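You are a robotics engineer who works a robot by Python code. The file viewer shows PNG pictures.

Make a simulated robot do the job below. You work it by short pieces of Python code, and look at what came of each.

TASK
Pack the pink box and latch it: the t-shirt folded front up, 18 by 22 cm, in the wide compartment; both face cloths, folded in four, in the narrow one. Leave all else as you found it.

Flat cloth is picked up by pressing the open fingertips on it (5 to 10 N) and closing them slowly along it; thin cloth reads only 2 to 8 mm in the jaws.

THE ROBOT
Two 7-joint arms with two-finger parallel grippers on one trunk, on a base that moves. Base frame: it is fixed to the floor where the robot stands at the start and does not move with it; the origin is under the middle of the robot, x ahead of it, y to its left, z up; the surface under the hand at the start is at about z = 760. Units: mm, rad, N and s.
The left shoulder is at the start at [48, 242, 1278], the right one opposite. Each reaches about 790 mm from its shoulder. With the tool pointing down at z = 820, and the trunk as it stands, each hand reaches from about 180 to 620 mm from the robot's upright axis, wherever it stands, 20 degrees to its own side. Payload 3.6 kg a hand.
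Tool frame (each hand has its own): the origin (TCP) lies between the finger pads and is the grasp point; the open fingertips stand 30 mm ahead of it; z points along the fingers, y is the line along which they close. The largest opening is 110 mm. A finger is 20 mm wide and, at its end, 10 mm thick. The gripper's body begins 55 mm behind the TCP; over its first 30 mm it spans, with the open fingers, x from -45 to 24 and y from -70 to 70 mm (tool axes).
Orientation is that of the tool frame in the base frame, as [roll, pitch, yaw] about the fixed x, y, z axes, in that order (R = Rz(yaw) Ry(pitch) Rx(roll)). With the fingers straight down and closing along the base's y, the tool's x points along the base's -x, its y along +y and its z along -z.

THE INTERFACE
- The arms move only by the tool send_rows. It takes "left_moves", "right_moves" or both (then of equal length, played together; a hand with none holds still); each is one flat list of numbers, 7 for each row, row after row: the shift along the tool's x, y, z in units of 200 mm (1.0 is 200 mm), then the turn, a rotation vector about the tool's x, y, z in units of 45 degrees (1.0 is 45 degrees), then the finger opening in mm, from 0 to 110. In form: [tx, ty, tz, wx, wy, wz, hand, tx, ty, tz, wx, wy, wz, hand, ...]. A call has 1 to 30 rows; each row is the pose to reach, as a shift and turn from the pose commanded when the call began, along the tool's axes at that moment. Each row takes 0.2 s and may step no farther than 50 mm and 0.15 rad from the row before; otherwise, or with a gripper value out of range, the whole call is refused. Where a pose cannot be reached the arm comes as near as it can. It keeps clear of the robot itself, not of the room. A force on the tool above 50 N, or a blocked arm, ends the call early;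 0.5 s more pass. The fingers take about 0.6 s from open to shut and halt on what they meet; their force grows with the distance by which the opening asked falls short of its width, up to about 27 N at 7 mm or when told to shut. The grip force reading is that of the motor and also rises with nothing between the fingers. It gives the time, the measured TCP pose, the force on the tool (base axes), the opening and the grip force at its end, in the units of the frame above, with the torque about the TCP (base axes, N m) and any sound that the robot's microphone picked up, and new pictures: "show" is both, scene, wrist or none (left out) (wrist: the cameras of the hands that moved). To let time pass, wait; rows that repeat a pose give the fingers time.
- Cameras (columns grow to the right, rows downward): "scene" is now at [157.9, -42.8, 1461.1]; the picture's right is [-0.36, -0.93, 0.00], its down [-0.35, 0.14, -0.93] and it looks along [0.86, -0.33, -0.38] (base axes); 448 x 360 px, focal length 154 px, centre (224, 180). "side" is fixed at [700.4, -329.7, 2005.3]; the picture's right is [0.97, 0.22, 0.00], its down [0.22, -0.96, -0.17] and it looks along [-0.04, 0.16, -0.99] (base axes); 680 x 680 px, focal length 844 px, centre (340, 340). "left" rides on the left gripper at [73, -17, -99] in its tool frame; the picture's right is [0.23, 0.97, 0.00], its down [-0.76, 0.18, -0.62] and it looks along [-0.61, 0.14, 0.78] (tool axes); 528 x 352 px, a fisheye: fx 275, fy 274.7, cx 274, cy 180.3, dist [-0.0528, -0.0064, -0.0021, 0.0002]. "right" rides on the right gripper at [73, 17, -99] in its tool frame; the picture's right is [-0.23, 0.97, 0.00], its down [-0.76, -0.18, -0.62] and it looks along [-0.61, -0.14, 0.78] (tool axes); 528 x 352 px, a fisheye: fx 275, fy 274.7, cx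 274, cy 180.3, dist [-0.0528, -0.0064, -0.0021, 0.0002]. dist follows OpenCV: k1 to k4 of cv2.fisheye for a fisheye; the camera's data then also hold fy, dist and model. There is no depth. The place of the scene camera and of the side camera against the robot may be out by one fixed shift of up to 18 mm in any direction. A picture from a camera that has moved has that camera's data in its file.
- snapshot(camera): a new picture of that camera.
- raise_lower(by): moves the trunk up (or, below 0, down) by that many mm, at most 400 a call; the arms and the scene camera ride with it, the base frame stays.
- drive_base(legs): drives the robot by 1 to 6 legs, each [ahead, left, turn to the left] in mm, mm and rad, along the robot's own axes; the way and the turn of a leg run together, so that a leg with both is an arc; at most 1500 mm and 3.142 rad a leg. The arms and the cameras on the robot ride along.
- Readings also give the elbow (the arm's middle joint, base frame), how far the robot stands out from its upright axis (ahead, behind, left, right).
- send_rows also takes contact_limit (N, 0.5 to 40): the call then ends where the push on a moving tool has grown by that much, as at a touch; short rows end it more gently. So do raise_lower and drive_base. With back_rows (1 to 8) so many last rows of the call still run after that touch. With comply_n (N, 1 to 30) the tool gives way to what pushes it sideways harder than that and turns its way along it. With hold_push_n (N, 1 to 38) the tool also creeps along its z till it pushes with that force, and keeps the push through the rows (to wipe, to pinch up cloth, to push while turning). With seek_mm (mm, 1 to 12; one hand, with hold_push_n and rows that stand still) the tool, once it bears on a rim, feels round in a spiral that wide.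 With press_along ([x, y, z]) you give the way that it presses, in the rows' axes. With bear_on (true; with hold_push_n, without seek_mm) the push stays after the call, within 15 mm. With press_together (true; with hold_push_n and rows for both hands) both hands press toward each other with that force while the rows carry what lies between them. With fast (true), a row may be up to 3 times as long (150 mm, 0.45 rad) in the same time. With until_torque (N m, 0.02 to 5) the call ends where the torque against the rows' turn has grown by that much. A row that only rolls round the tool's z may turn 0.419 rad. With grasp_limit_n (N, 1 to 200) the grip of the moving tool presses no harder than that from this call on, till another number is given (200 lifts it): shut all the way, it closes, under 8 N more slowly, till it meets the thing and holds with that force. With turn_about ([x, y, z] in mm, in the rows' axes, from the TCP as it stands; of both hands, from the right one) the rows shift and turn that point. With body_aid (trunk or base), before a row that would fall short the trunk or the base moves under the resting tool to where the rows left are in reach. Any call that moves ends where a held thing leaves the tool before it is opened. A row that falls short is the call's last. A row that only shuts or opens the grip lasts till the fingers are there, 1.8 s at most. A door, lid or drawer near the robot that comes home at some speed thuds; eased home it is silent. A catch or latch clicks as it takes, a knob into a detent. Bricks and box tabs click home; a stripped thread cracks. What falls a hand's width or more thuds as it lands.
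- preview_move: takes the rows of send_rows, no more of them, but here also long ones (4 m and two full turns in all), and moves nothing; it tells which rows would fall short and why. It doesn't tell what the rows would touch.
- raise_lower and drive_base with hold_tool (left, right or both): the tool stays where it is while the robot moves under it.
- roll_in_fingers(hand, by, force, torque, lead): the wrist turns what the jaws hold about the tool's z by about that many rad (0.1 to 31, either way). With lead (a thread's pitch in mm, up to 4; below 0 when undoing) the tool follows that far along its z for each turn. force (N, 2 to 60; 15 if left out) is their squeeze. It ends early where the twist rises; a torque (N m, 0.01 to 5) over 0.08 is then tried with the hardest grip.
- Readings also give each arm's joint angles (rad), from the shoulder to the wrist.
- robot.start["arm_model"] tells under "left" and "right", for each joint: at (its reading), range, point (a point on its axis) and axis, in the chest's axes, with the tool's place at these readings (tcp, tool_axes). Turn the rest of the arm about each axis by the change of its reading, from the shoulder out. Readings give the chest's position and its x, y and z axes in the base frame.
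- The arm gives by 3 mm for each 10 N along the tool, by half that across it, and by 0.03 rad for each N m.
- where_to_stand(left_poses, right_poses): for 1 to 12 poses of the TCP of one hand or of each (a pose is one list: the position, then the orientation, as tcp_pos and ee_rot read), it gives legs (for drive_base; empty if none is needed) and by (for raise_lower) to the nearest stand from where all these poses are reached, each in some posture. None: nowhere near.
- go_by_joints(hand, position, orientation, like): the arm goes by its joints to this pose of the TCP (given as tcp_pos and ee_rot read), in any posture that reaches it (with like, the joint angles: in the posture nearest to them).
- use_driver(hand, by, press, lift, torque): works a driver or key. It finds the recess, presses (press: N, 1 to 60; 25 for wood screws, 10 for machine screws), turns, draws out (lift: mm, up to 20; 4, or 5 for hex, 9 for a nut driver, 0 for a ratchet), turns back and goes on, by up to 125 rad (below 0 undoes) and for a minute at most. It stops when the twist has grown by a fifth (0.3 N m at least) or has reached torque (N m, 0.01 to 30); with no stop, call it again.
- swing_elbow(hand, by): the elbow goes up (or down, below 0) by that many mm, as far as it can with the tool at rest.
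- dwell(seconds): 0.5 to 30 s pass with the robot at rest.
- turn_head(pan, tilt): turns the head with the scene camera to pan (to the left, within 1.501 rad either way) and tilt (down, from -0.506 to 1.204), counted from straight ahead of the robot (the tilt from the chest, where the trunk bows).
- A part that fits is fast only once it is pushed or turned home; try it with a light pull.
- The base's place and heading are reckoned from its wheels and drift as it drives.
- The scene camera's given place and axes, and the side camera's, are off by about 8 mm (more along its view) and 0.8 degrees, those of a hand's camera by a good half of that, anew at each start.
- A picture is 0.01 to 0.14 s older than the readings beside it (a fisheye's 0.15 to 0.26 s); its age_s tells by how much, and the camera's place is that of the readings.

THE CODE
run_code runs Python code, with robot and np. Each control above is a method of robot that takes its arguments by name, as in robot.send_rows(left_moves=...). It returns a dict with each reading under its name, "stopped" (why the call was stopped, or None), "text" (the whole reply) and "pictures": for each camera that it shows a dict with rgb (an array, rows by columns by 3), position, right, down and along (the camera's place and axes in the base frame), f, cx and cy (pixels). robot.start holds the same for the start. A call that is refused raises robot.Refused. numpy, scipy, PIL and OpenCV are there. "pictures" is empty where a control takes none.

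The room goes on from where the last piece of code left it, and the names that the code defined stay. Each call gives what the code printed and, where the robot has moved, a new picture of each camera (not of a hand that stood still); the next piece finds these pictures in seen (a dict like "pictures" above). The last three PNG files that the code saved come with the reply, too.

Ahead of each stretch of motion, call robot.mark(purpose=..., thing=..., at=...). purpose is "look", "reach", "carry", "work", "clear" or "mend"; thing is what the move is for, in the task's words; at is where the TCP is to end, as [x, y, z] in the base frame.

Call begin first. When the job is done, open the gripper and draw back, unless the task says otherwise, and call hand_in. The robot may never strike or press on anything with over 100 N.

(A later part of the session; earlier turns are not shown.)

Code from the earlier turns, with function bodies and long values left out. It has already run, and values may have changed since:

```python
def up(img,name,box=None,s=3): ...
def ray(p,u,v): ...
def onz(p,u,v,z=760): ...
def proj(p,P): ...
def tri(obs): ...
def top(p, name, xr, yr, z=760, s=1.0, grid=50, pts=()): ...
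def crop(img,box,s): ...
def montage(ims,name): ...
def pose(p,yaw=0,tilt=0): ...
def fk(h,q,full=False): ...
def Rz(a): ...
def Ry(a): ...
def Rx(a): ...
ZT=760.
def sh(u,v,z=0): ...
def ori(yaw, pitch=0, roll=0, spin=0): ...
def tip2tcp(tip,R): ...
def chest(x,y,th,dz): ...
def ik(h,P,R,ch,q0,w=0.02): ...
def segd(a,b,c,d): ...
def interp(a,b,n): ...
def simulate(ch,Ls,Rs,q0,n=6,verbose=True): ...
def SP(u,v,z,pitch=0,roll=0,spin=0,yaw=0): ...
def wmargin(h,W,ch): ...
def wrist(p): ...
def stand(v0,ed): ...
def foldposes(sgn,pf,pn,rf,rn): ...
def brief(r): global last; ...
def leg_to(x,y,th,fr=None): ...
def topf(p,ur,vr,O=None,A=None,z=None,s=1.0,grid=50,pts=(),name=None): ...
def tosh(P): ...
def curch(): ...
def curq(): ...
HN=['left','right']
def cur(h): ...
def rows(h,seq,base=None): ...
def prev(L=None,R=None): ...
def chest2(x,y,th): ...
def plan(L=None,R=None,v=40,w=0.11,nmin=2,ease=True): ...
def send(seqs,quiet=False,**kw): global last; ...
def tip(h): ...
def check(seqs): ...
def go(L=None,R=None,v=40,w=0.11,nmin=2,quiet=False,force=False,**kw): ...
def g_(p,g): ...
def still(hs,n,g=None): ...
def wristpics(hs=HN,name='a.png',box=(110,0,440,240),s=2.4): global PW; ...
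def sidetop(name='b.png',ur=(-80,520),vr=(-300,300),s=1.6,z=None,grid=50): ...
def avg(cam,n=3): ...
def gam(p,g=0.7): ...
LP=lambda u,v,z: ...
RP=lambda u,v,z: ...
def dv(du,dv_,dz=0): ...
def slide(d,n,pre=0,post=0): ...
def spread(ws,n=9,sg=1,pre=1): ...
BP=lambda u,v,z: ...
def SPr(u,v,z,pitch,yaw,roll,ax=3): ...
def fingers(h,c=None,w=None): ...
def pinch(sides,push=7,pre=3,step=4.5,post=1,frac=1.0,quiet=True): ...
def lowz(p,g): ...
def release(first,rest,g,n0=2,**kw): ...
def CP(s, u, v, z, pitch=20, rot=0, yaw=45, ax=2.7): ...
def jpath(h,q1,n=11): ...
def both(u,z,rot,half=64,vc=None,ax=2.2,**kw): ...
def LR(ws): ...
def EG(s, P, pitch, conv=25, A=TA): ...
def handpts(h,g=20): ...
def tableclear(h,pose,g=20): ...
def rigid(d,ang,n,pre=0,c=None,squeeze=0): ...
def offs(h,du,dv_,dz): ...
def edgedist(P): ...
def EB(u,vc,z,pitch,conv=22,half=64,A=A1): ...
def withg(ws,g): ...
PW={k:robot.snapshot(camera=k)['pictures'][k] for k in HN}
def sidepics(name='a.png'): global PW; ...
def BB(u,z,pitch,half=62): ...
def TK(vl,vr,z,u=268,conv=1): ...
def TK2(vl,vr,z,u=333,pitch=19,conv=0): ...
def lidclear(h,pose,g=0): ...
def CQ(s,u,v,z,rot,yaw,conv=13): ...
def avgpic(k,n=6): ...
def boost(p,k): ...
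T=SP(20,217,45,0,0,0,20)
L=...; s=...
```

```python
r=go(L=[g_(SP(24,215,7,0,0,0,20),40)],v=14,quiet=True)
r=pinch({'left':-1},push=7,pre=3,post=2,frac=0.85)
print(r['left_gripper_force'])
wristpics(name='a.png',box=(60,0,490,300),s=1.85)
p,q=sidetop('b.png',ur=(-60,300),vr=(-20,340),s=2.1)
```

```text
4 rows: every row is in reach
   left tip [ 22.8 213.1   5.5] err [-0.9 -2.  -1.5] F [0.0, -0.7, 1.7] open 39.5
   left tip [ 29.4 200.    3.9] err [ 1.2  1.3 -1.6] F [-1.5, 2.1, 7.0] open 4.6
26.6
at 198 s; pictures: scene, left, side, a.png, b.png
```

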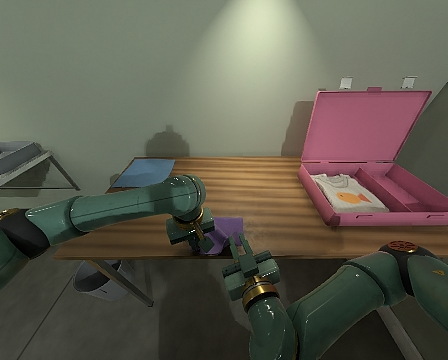

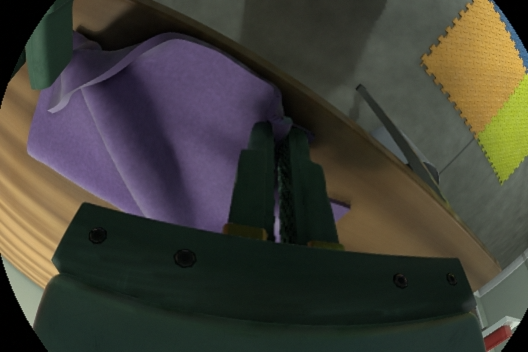

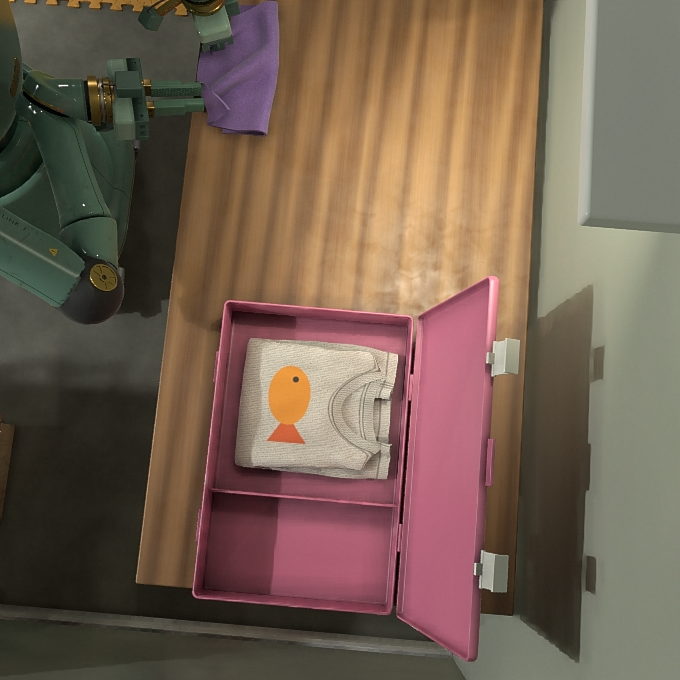

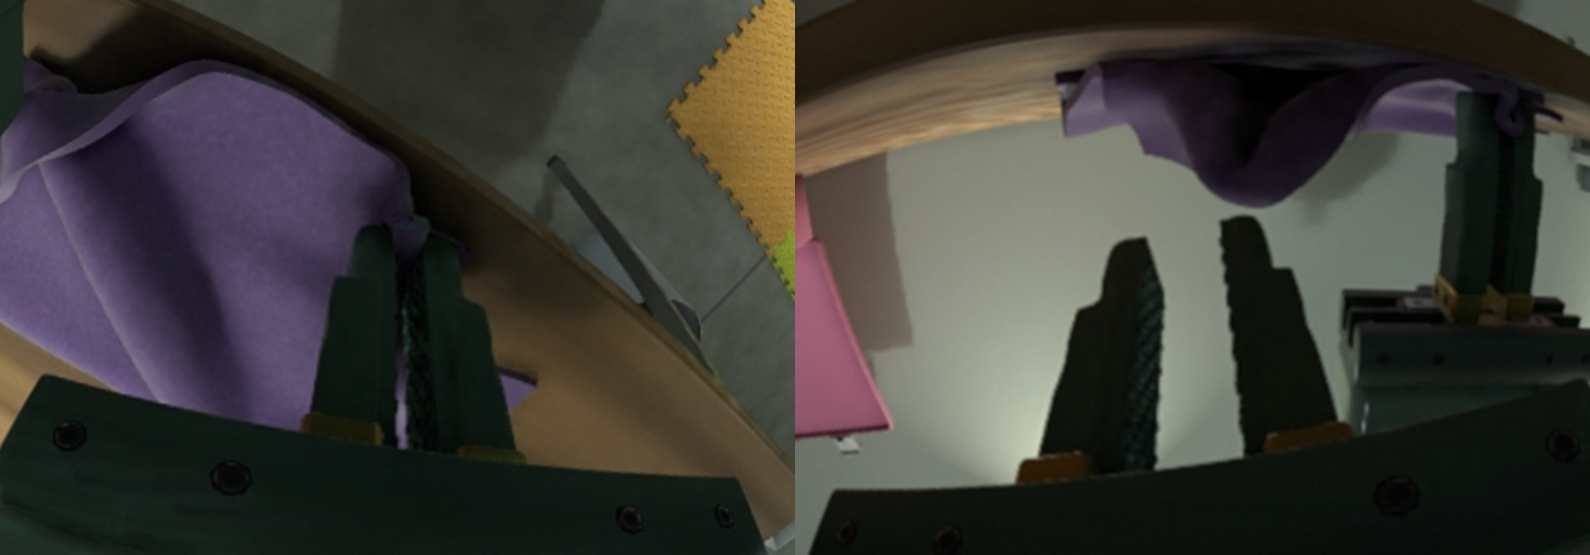

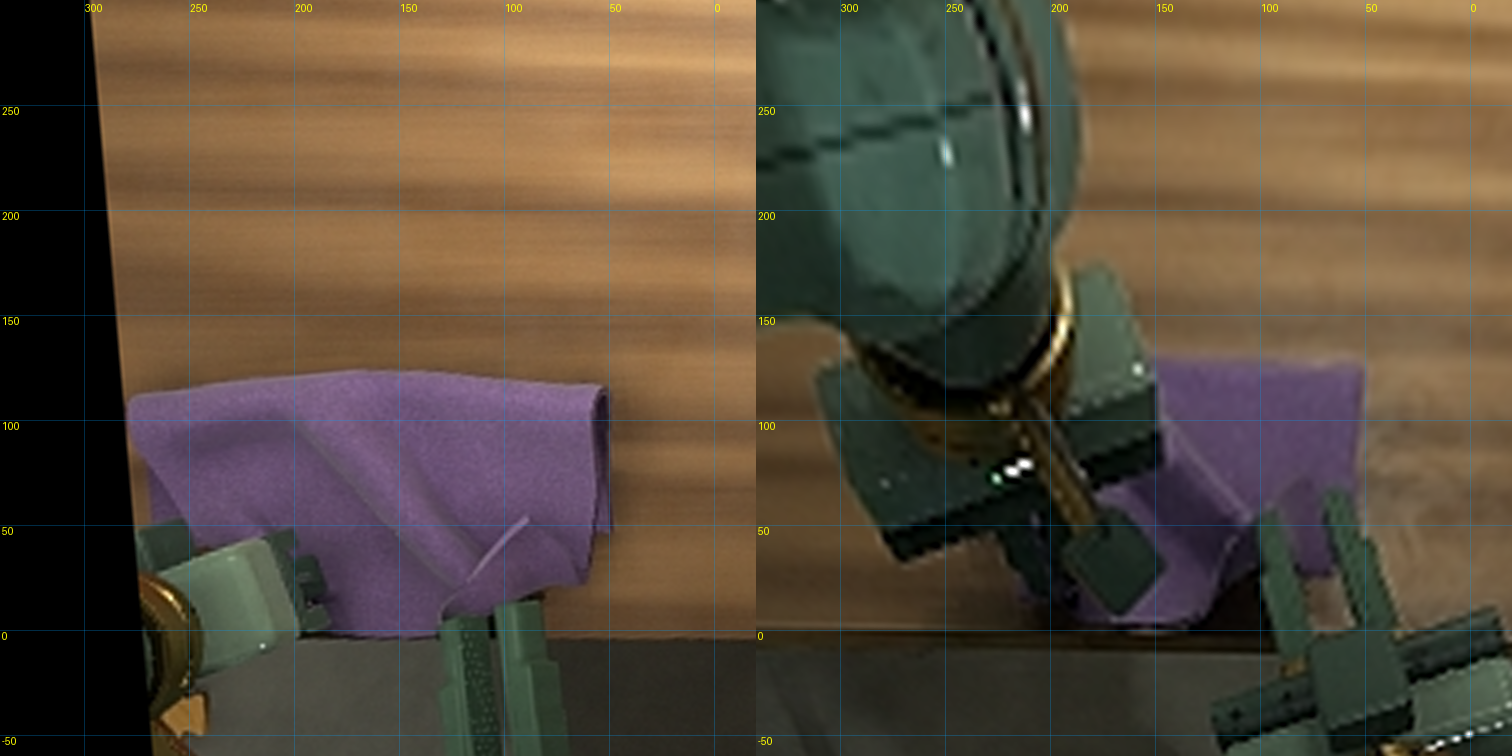

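```python
Lw=[SPr(30,203,7,0,20,-8,ax=0),SPr(33,213,11,0,20,-20,ax=0),SPr(35,222,13,0,20,-26,ax=0),SPr(35,222,13,0,20,-26,ax=0)]
Rw=[g_(SP(50,78,78,52,8,0,0),28),g_(SP(82,88,72,22,4,0,0),44),g_(SP(89,103,40,2,0,0,0),50),g_(SP(89,104,11,0,0,0,0),50)]
robot.mark(purpose='mend',thing='face cloth',at=SP(130,104,6)[0].round().tolist())
s=plan(Lw,Rw,v=26,w=0.125)
print([float(tableclear('right',a,30)) for a in s['right']],[round(float(lowz(a,4)),1) for a in s['left']])
if check(s):
    r=send(s,quiet=True)
    wristpics(name='a.png',box=(60,0,490,300),s=1.85)
    montage([topf(PW[h],(-30,170),(20,300),z=ZT+4,s=2.8,grid=20,pts=fingers(h)) for h in HN],'b.png')
```

```text
[80.6, 84.8, 89.5, 94.8, 100.6, 106.6, 113.4, 122.0, 130.6, 137.8, 139.7, 135.4, 127.1, 114.5, 96.0] [4.1, 4.2, 4.4, 4.6, 4.8, 5.0, 5.2, 5.5, 5.8, 6.0, 6.2, 6.4, 6.6, 6.6, 6.6]
15 rows: every row is in reach
   left tip [ 35.1 223.    9.6] err [ 0.1  0.9 -3.4] F [-0.7, -0.1, 1.1] open 4.5
   right tip [ 88.7 105.2  11. ] err [-0.3  1.1  0. ] F [1.0, -0.2, -0.7] open 48.9
at 202 s; pictures: scene, right, left, side, a.png, b.png
```

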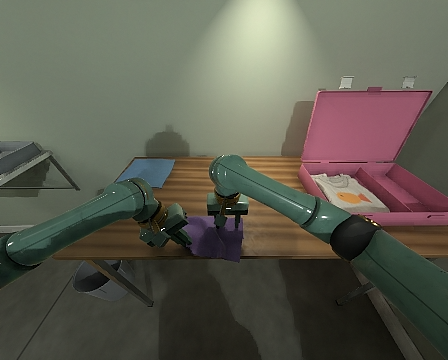

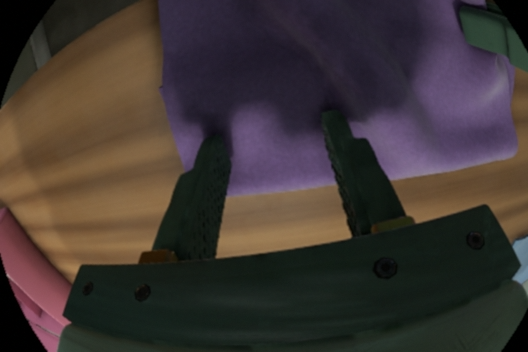

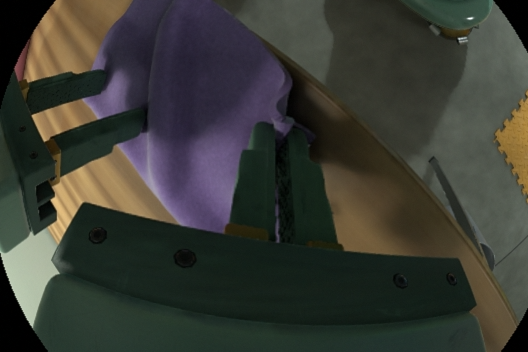

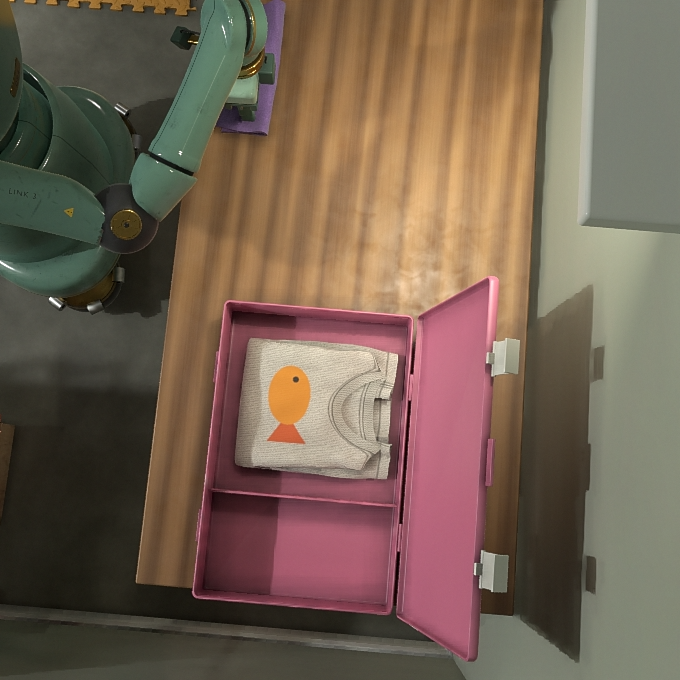

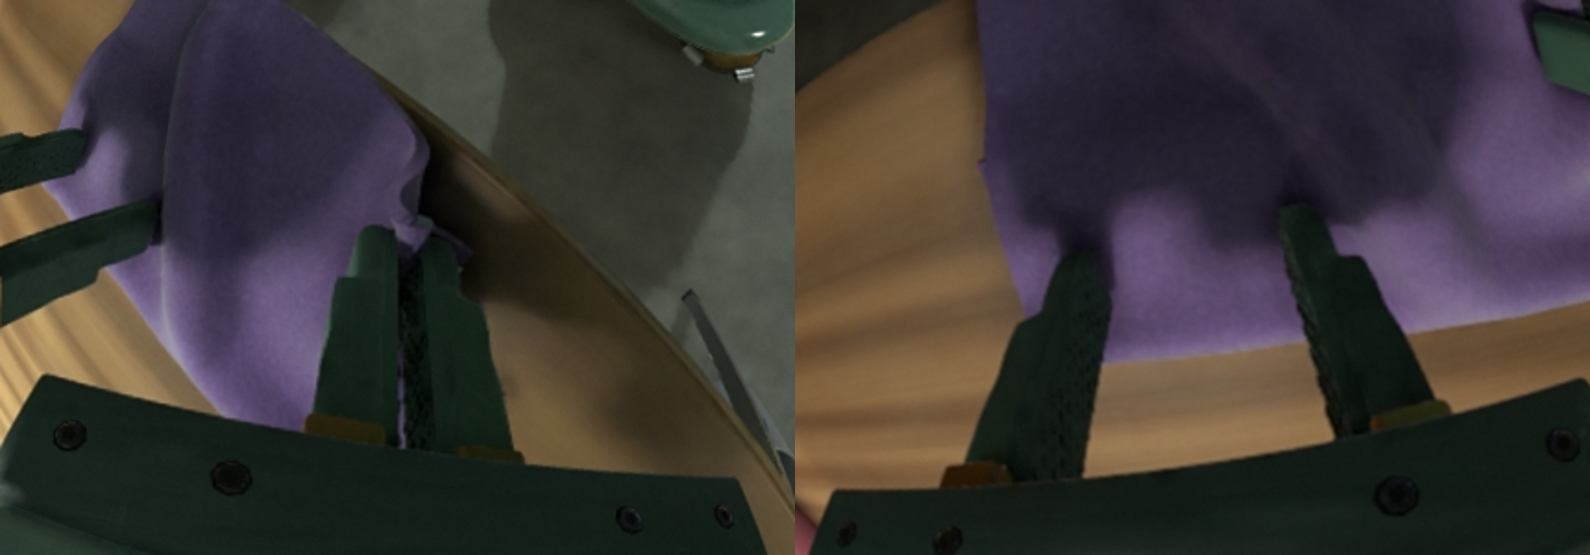

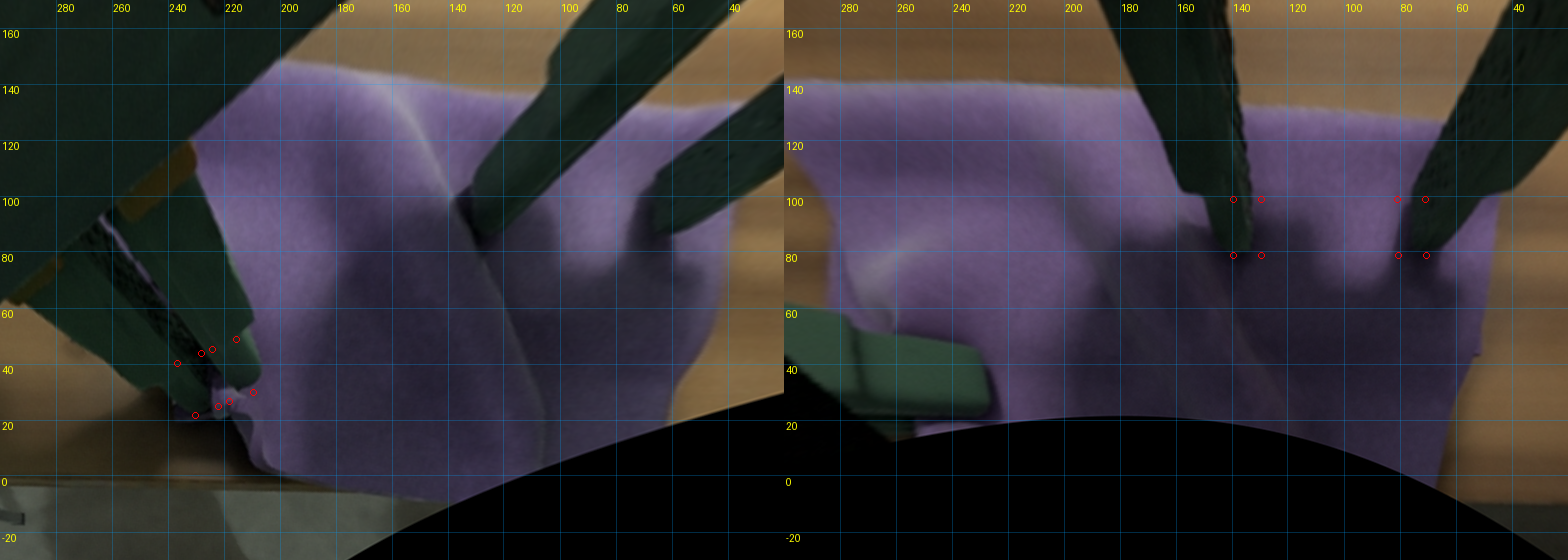

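```python
r=send(slide({'right':dv(42,0,0)},5,pre=3),quiet=True,hold_push_n=4.5)
r=go(R=[g_(offs('right',-2,0,22),48),g_(SP(70,95,50,0,0,0,-10),42),g_(SP(30,90,42,0,0,0,-20),40)],v=26,quiet=True)
wristpics(name='a.png',box=(60,0,490,300),s=1.85)
montage([topf(PW[h],(-30,200),(20,300),z=ZT+4,s=2.8,grid=20,pts=fingers(h)) for h in HN],'b.png')
```

```text
right tip [130.8 105.8   7.4] err [ 0.   0.6 -3.6] F [-2.0, 0.9, 3.8] open 48.3
6 rows: every row is in reach
   right tip [29.8 89.8 40.4] err [-0.4 -0.3 -1.6] F [-0.8, -0.5, 0.2] open 41.5
at 206 s; pictures: scene, right, side, a.png, b.png
```

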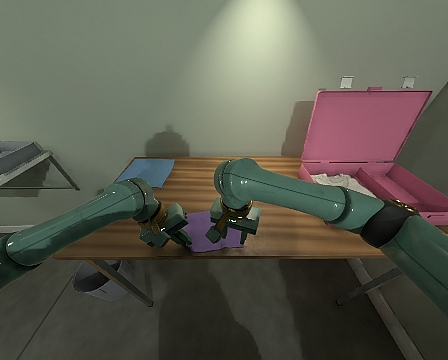

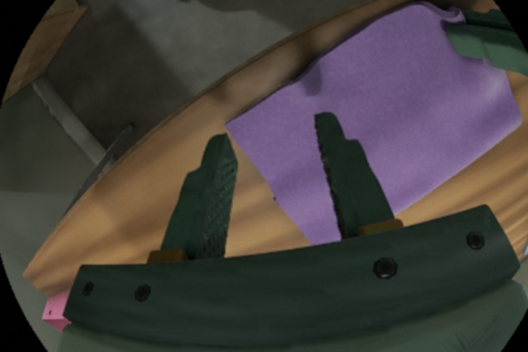

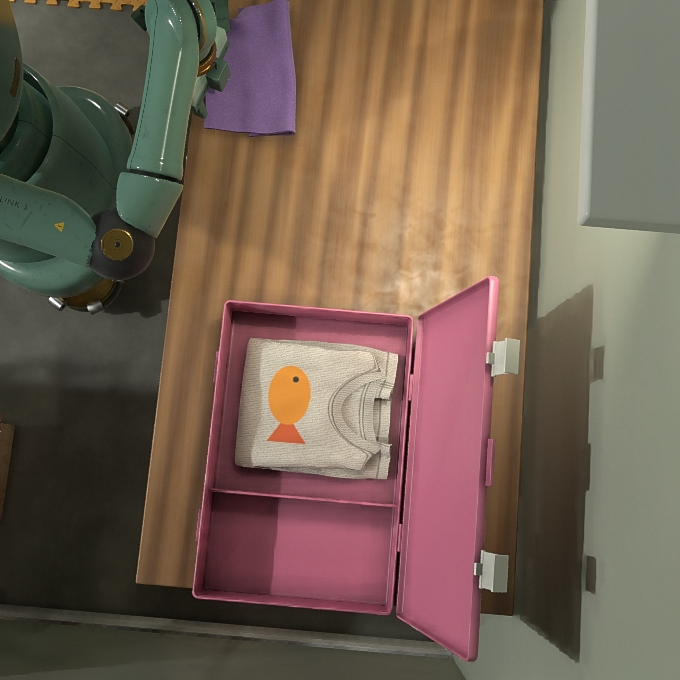

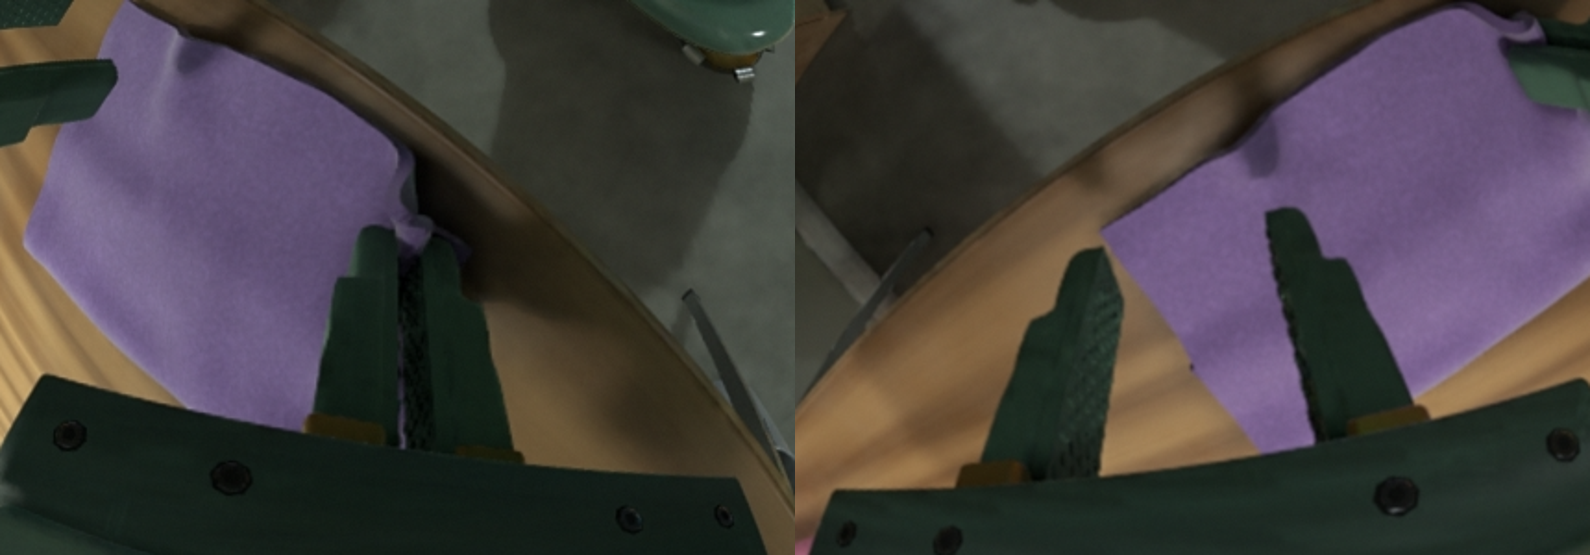

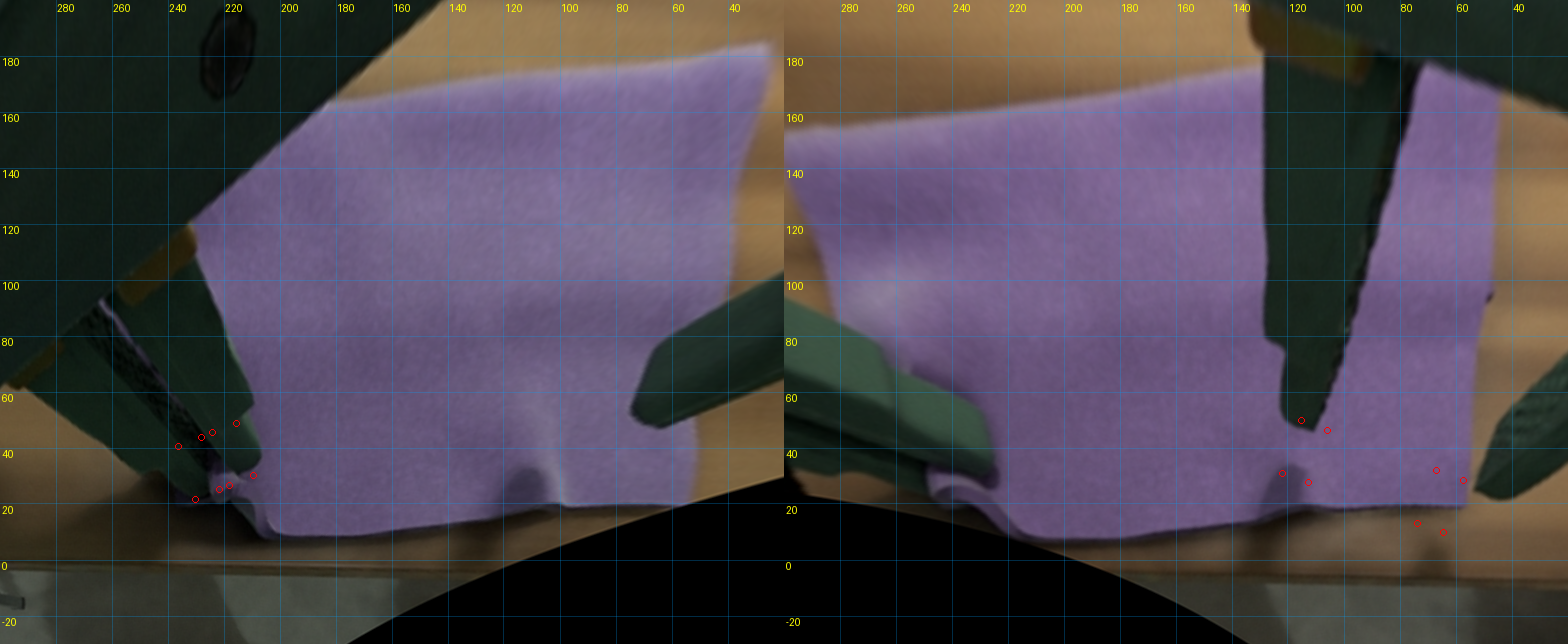

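```python
r=go(R=[g_(SP(39,91,7,0,0,0,-20),40)],v=14,quiet=True)
r=pinch({'right':1},push=7,pre=3,post=2,frac=0.85)
print(r['right_gripper_force'])
if r['right_opening']>3.4:
    robot.mark(purpose='work',thing='face cloth',at=SP(205,104,76)[0].round().tolist())
    WL=[(39,221,36,-22),(62,220,76,-17),(100,220,101,-14),(142,220,103,-12),(188,220,78,-12)]
    WR=[(52,105,34,3),(77,104,76,8),(115,103,101,11),(158,103,103,12),(205,102,78,12)]
    r=go([SPr(u,v,z,0,20,ro,ax=0) for u,v,z,ro in WL],[SPr(u,v,z,0,-20,ro,ax=0) for u,v,z,ro in WR],v=20,quiet=True)
wristpics(name='a.png',box=(0,0,528,300),s=1.5)
montage([topf(PW[h],(20,250),(20,300),z=ZT+3,s=2.8,grid=20,pts=fingers(h)) for h in HN],'b.png')
p,q=sidetop('c.png',ur=(-60,300),vr=(-20,340),s=2.1)
```

```text
3 rows: every row is in reach
   right tip [39.3 91.7  6.7] err [ 0.2  0.8 -0.3] F [0.4, -0.4, 0.2] open 38.5
   right tip [ 44.9 103.4   3.1] err [ 0.8 -2.  -3.6] F [0.4, 0.5, 5.3] open 4.5
26.7
13 rows: every row is in reach
   left tip [188.7 220.3  79.6] err [0.5 0.5 1.6] F [-0.5, -0.2, 0.3] open 4.5
   right tip [205.8 104.   77.4] err [ 0.5  2.2 -0.5] F [-0.9, 0.6, -0.3] open 4.4
at 213 s; pictures: scene, right, left, side, a.png, b.png, c.png
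```

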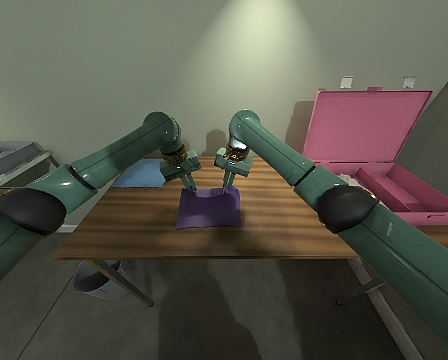

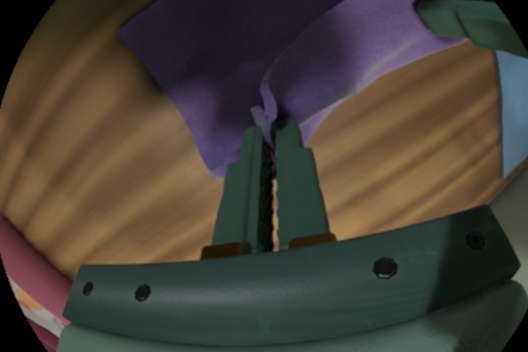

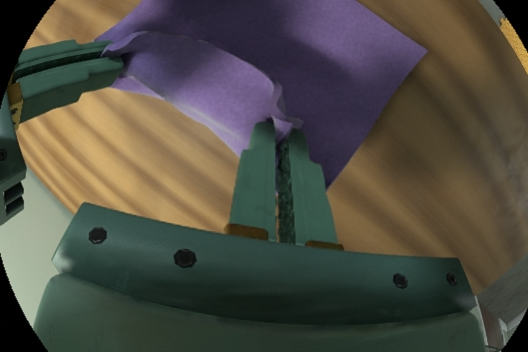

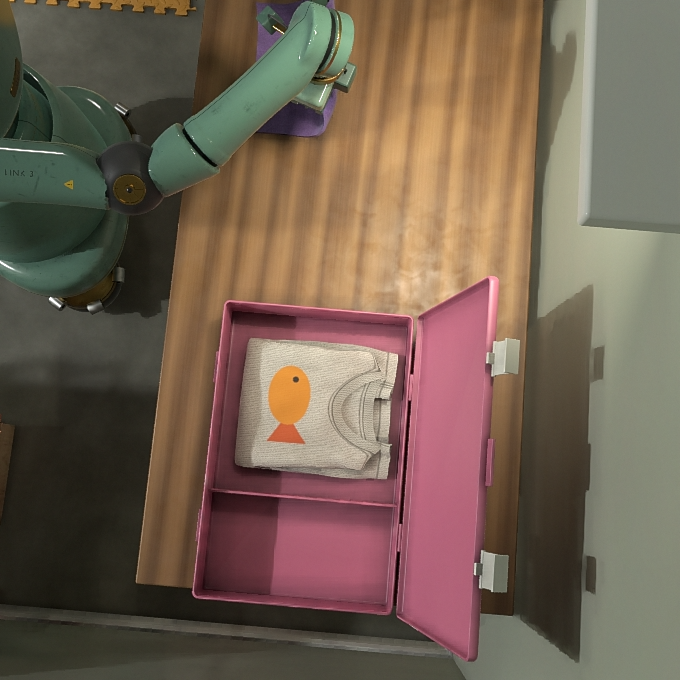

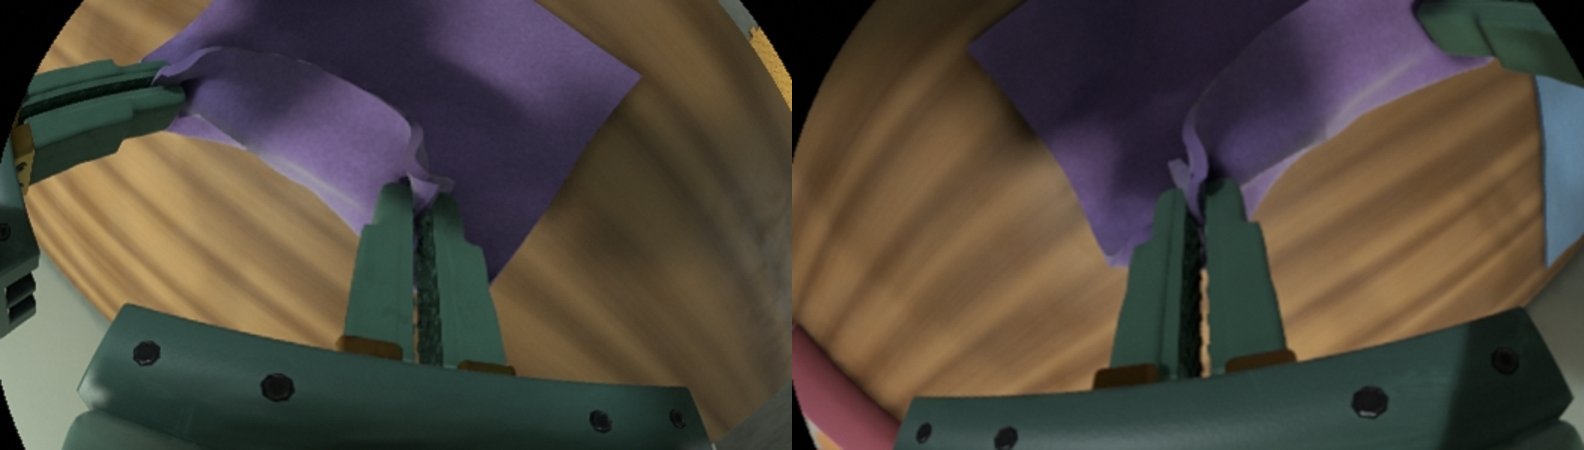

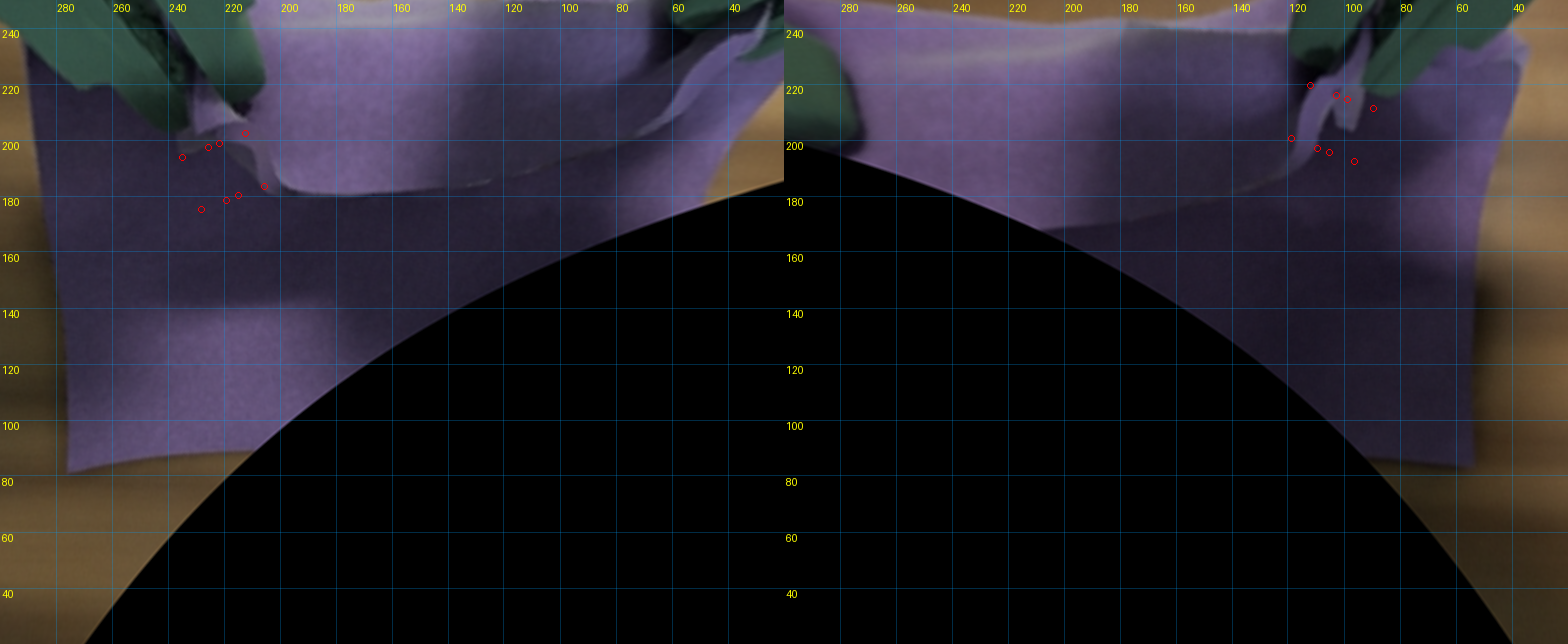

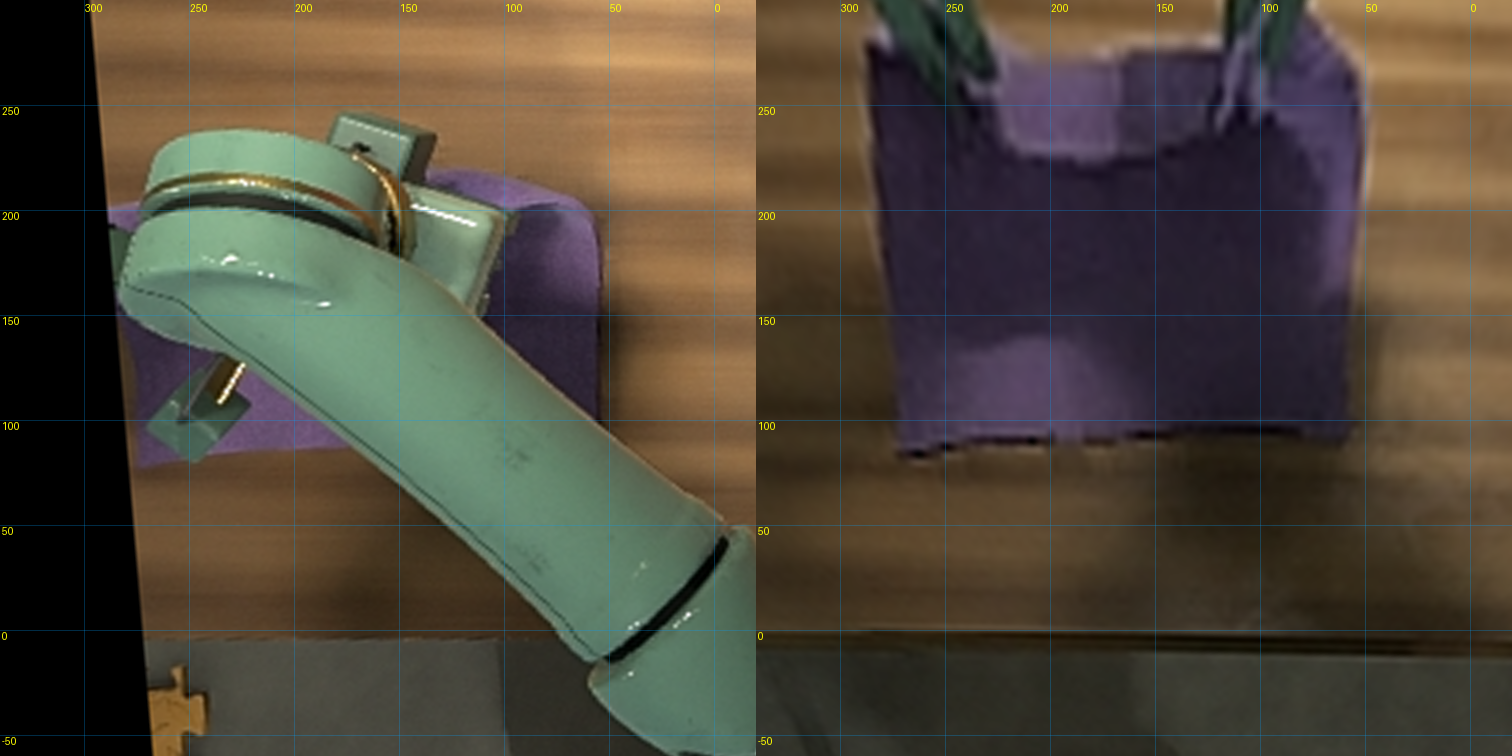

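```python
robot.mark(purpose='work',thing='face cloth',at=SP(113,103,12)[0].round().tolist())
WL=[(168,221,76,-12),(140,222,61,-11),(121,223,40,-10),(114,224,24,-9)]
WR=[(176,103,77,12),(144,103,62,11),(124,103,40,10),(117,103,24,9)]
r=go([SPr(u,v,z,0,20,ro,ax=0) for u,v,z,ro in WL],[SPr(u,v,z,0,-20,ro,ax=0) for u,v,z,ro in WR],v=15,quiet=True)
wristpics(name='a.png',box=(0,0,528,300),s=1.5)
montage([topf(PW[h],(20,250),(20,300),z=ZT+4,s=2.8,grid=20,pts=fingers(h)) for h in HN],'b.png')
p,q=sidetop('c.png',ur=(-60,300),vr=(-20,340),s=2.1)
```

```text
9 rows: every row is in reach
   left tip [113.5 222.8  22.8] err [-0.4 -1.2 -1.2] F [0.1, -1.7, 0.4] open 4.6
   right tip [115.7 102.8  20.5] err [-1.2 -0.7 -3.5] F [0.0, 1.0, 0.1] open 4.4
at 215 s; pictures: scene, right, left, side, a.png, b.png, c.png
```

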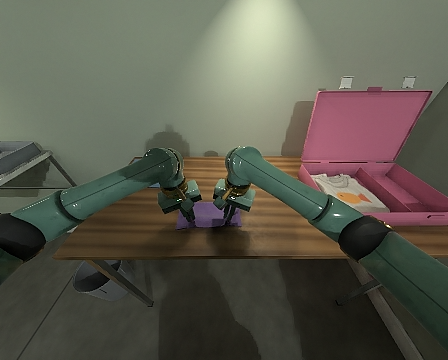

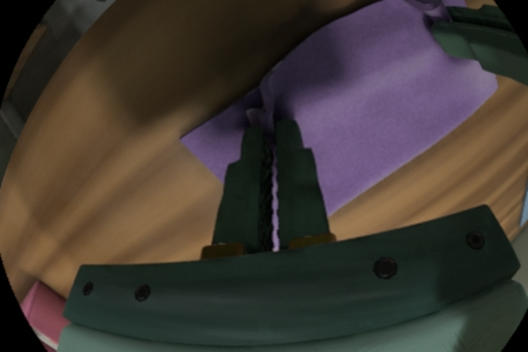

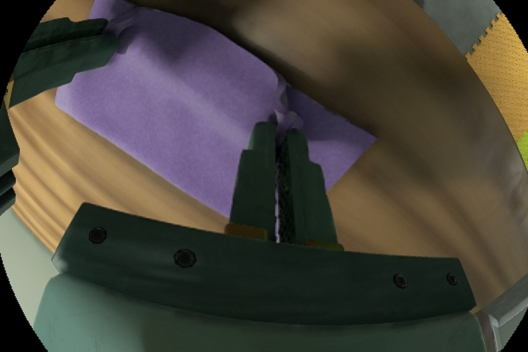

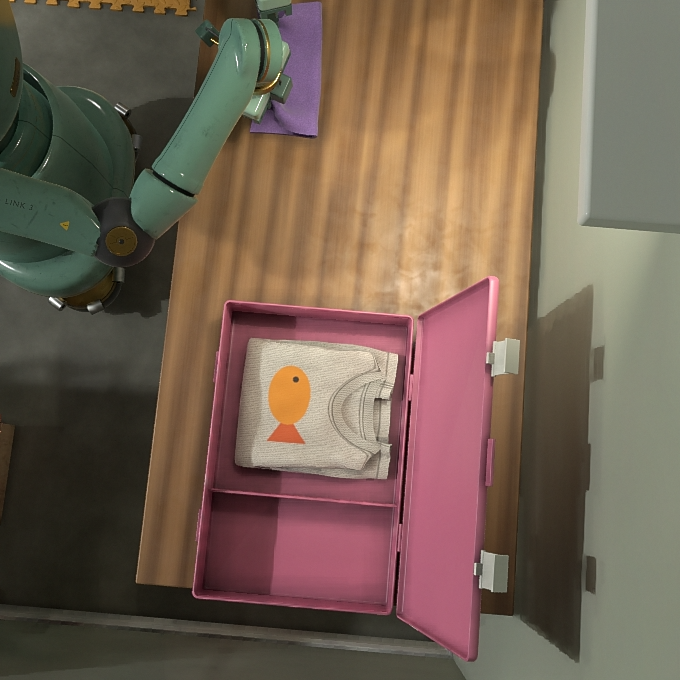

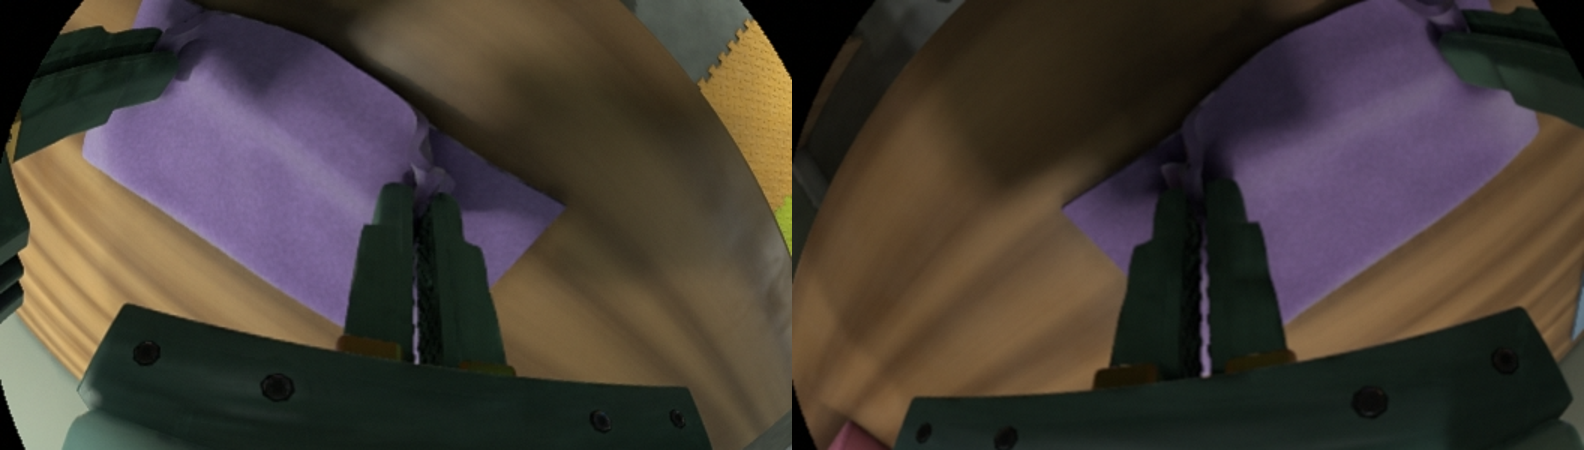

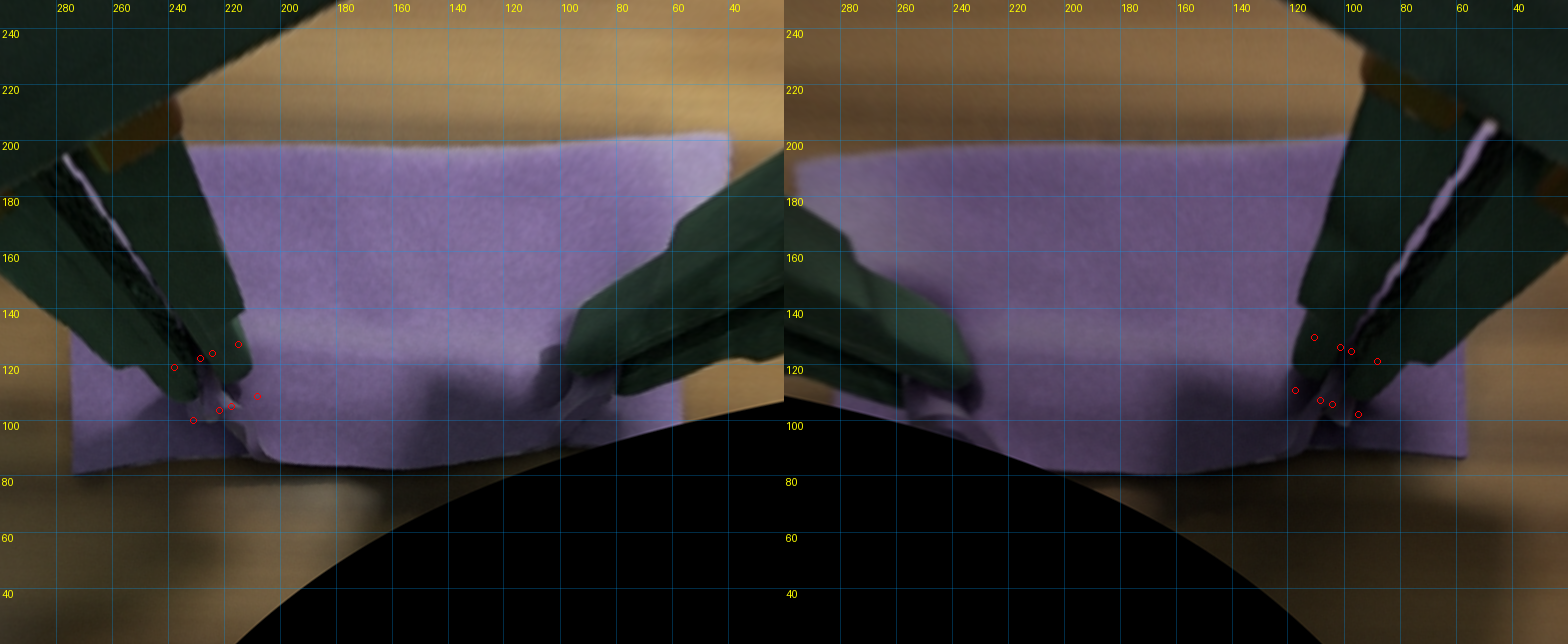

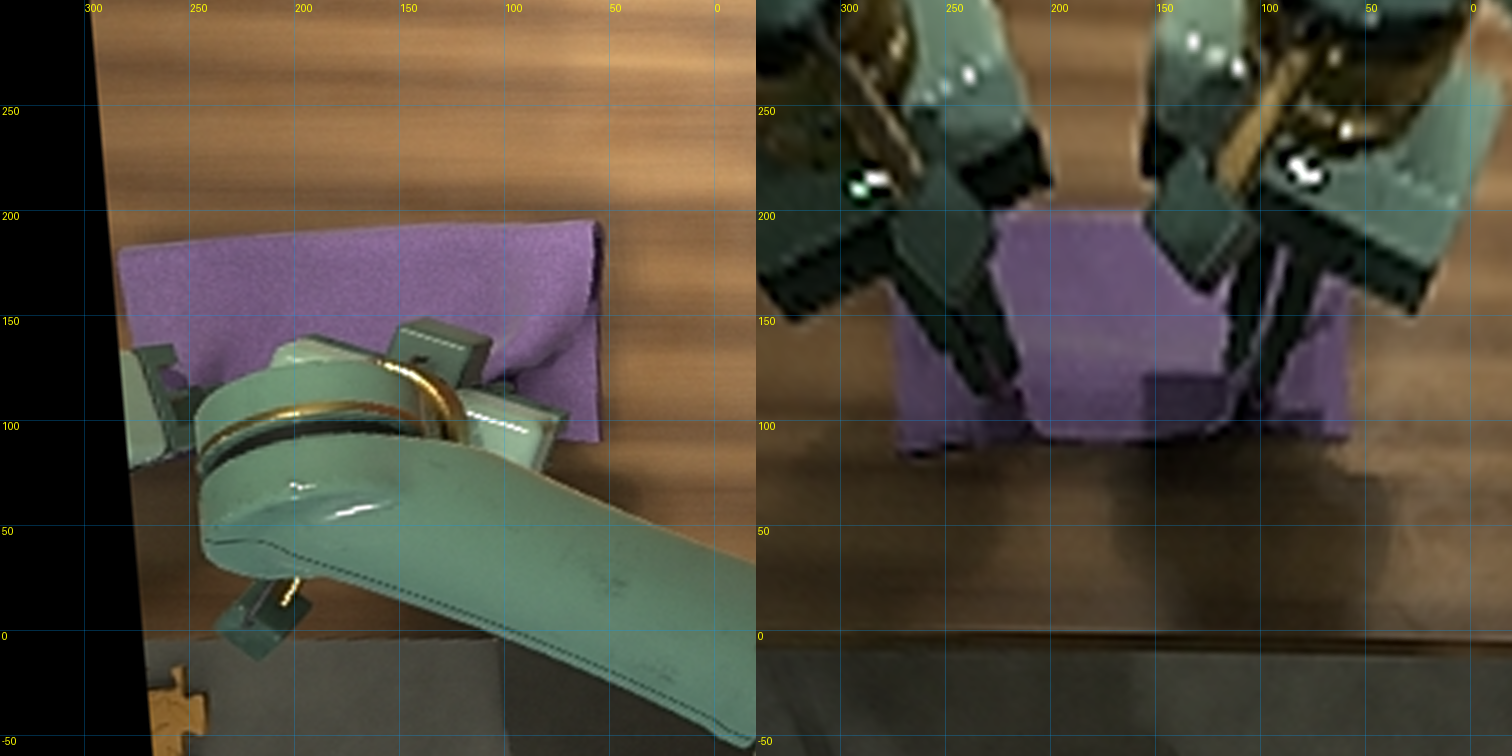

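```python
robot.mark(purpose='clear',thing='face cloth',at=SP(112,80,60)[0].round().tolist())
def H(s,u,v,z,ro,g): return g_(SPr(u,v,z,0,20*s,-ro*s,ax=0),g)
s={'left':[H(1,116,223,20,9,0),H(1,118,222,16,9,0),H(1,117,225,16,8,14),H(1,115,231,16,7,26),H(1,113,237,17,5,38),H(1,112,242,18,4,46),H(1,112,245,26,4,46),H(1,112,248,42,4,46),H(1,112,252,60,4,46)],
   'right':[H(-1,119,103,19,9,0),H(-1,121,103,16,9,0),H(-1,120,100,16,8,14),H(-1,118,94,16,7,26),H(-1,116,88,17,5,38),H(-1,115,84,18,4,46),H(-1,115,82,26,4,46),H(-1,115,80,42,4,46),H(-1,115,78,60,4,46)]}
if check(s): r=send(s,quiet=True)
wristpics(name='a.png',box=(0,0,528,300),s=1.5)
montage([topf(PW[h],(20,250),(20,300),z=ZT+5,s=2.8,grid=20,pts=fingers(h)) for h in HN],'b.png')
p,q=sidetop('c.png',ur=(-60,300),vr=(-20,340),s=2.1)
```

```text
9 rows: every row is in reach
   left tip [111.3 252.   59.6] err [-0.8 -0.1 -0.4] F [-0.8, -0.5, -0.2] open 46.0
   right tip [113.8  77.6  62.1] err [-1.2 -0.4  2.1] F [0.7, -0.2, 0.4] open 46.3
at 217 s; pictures: scene, right, left, side, a.png, b.png, c.png
```

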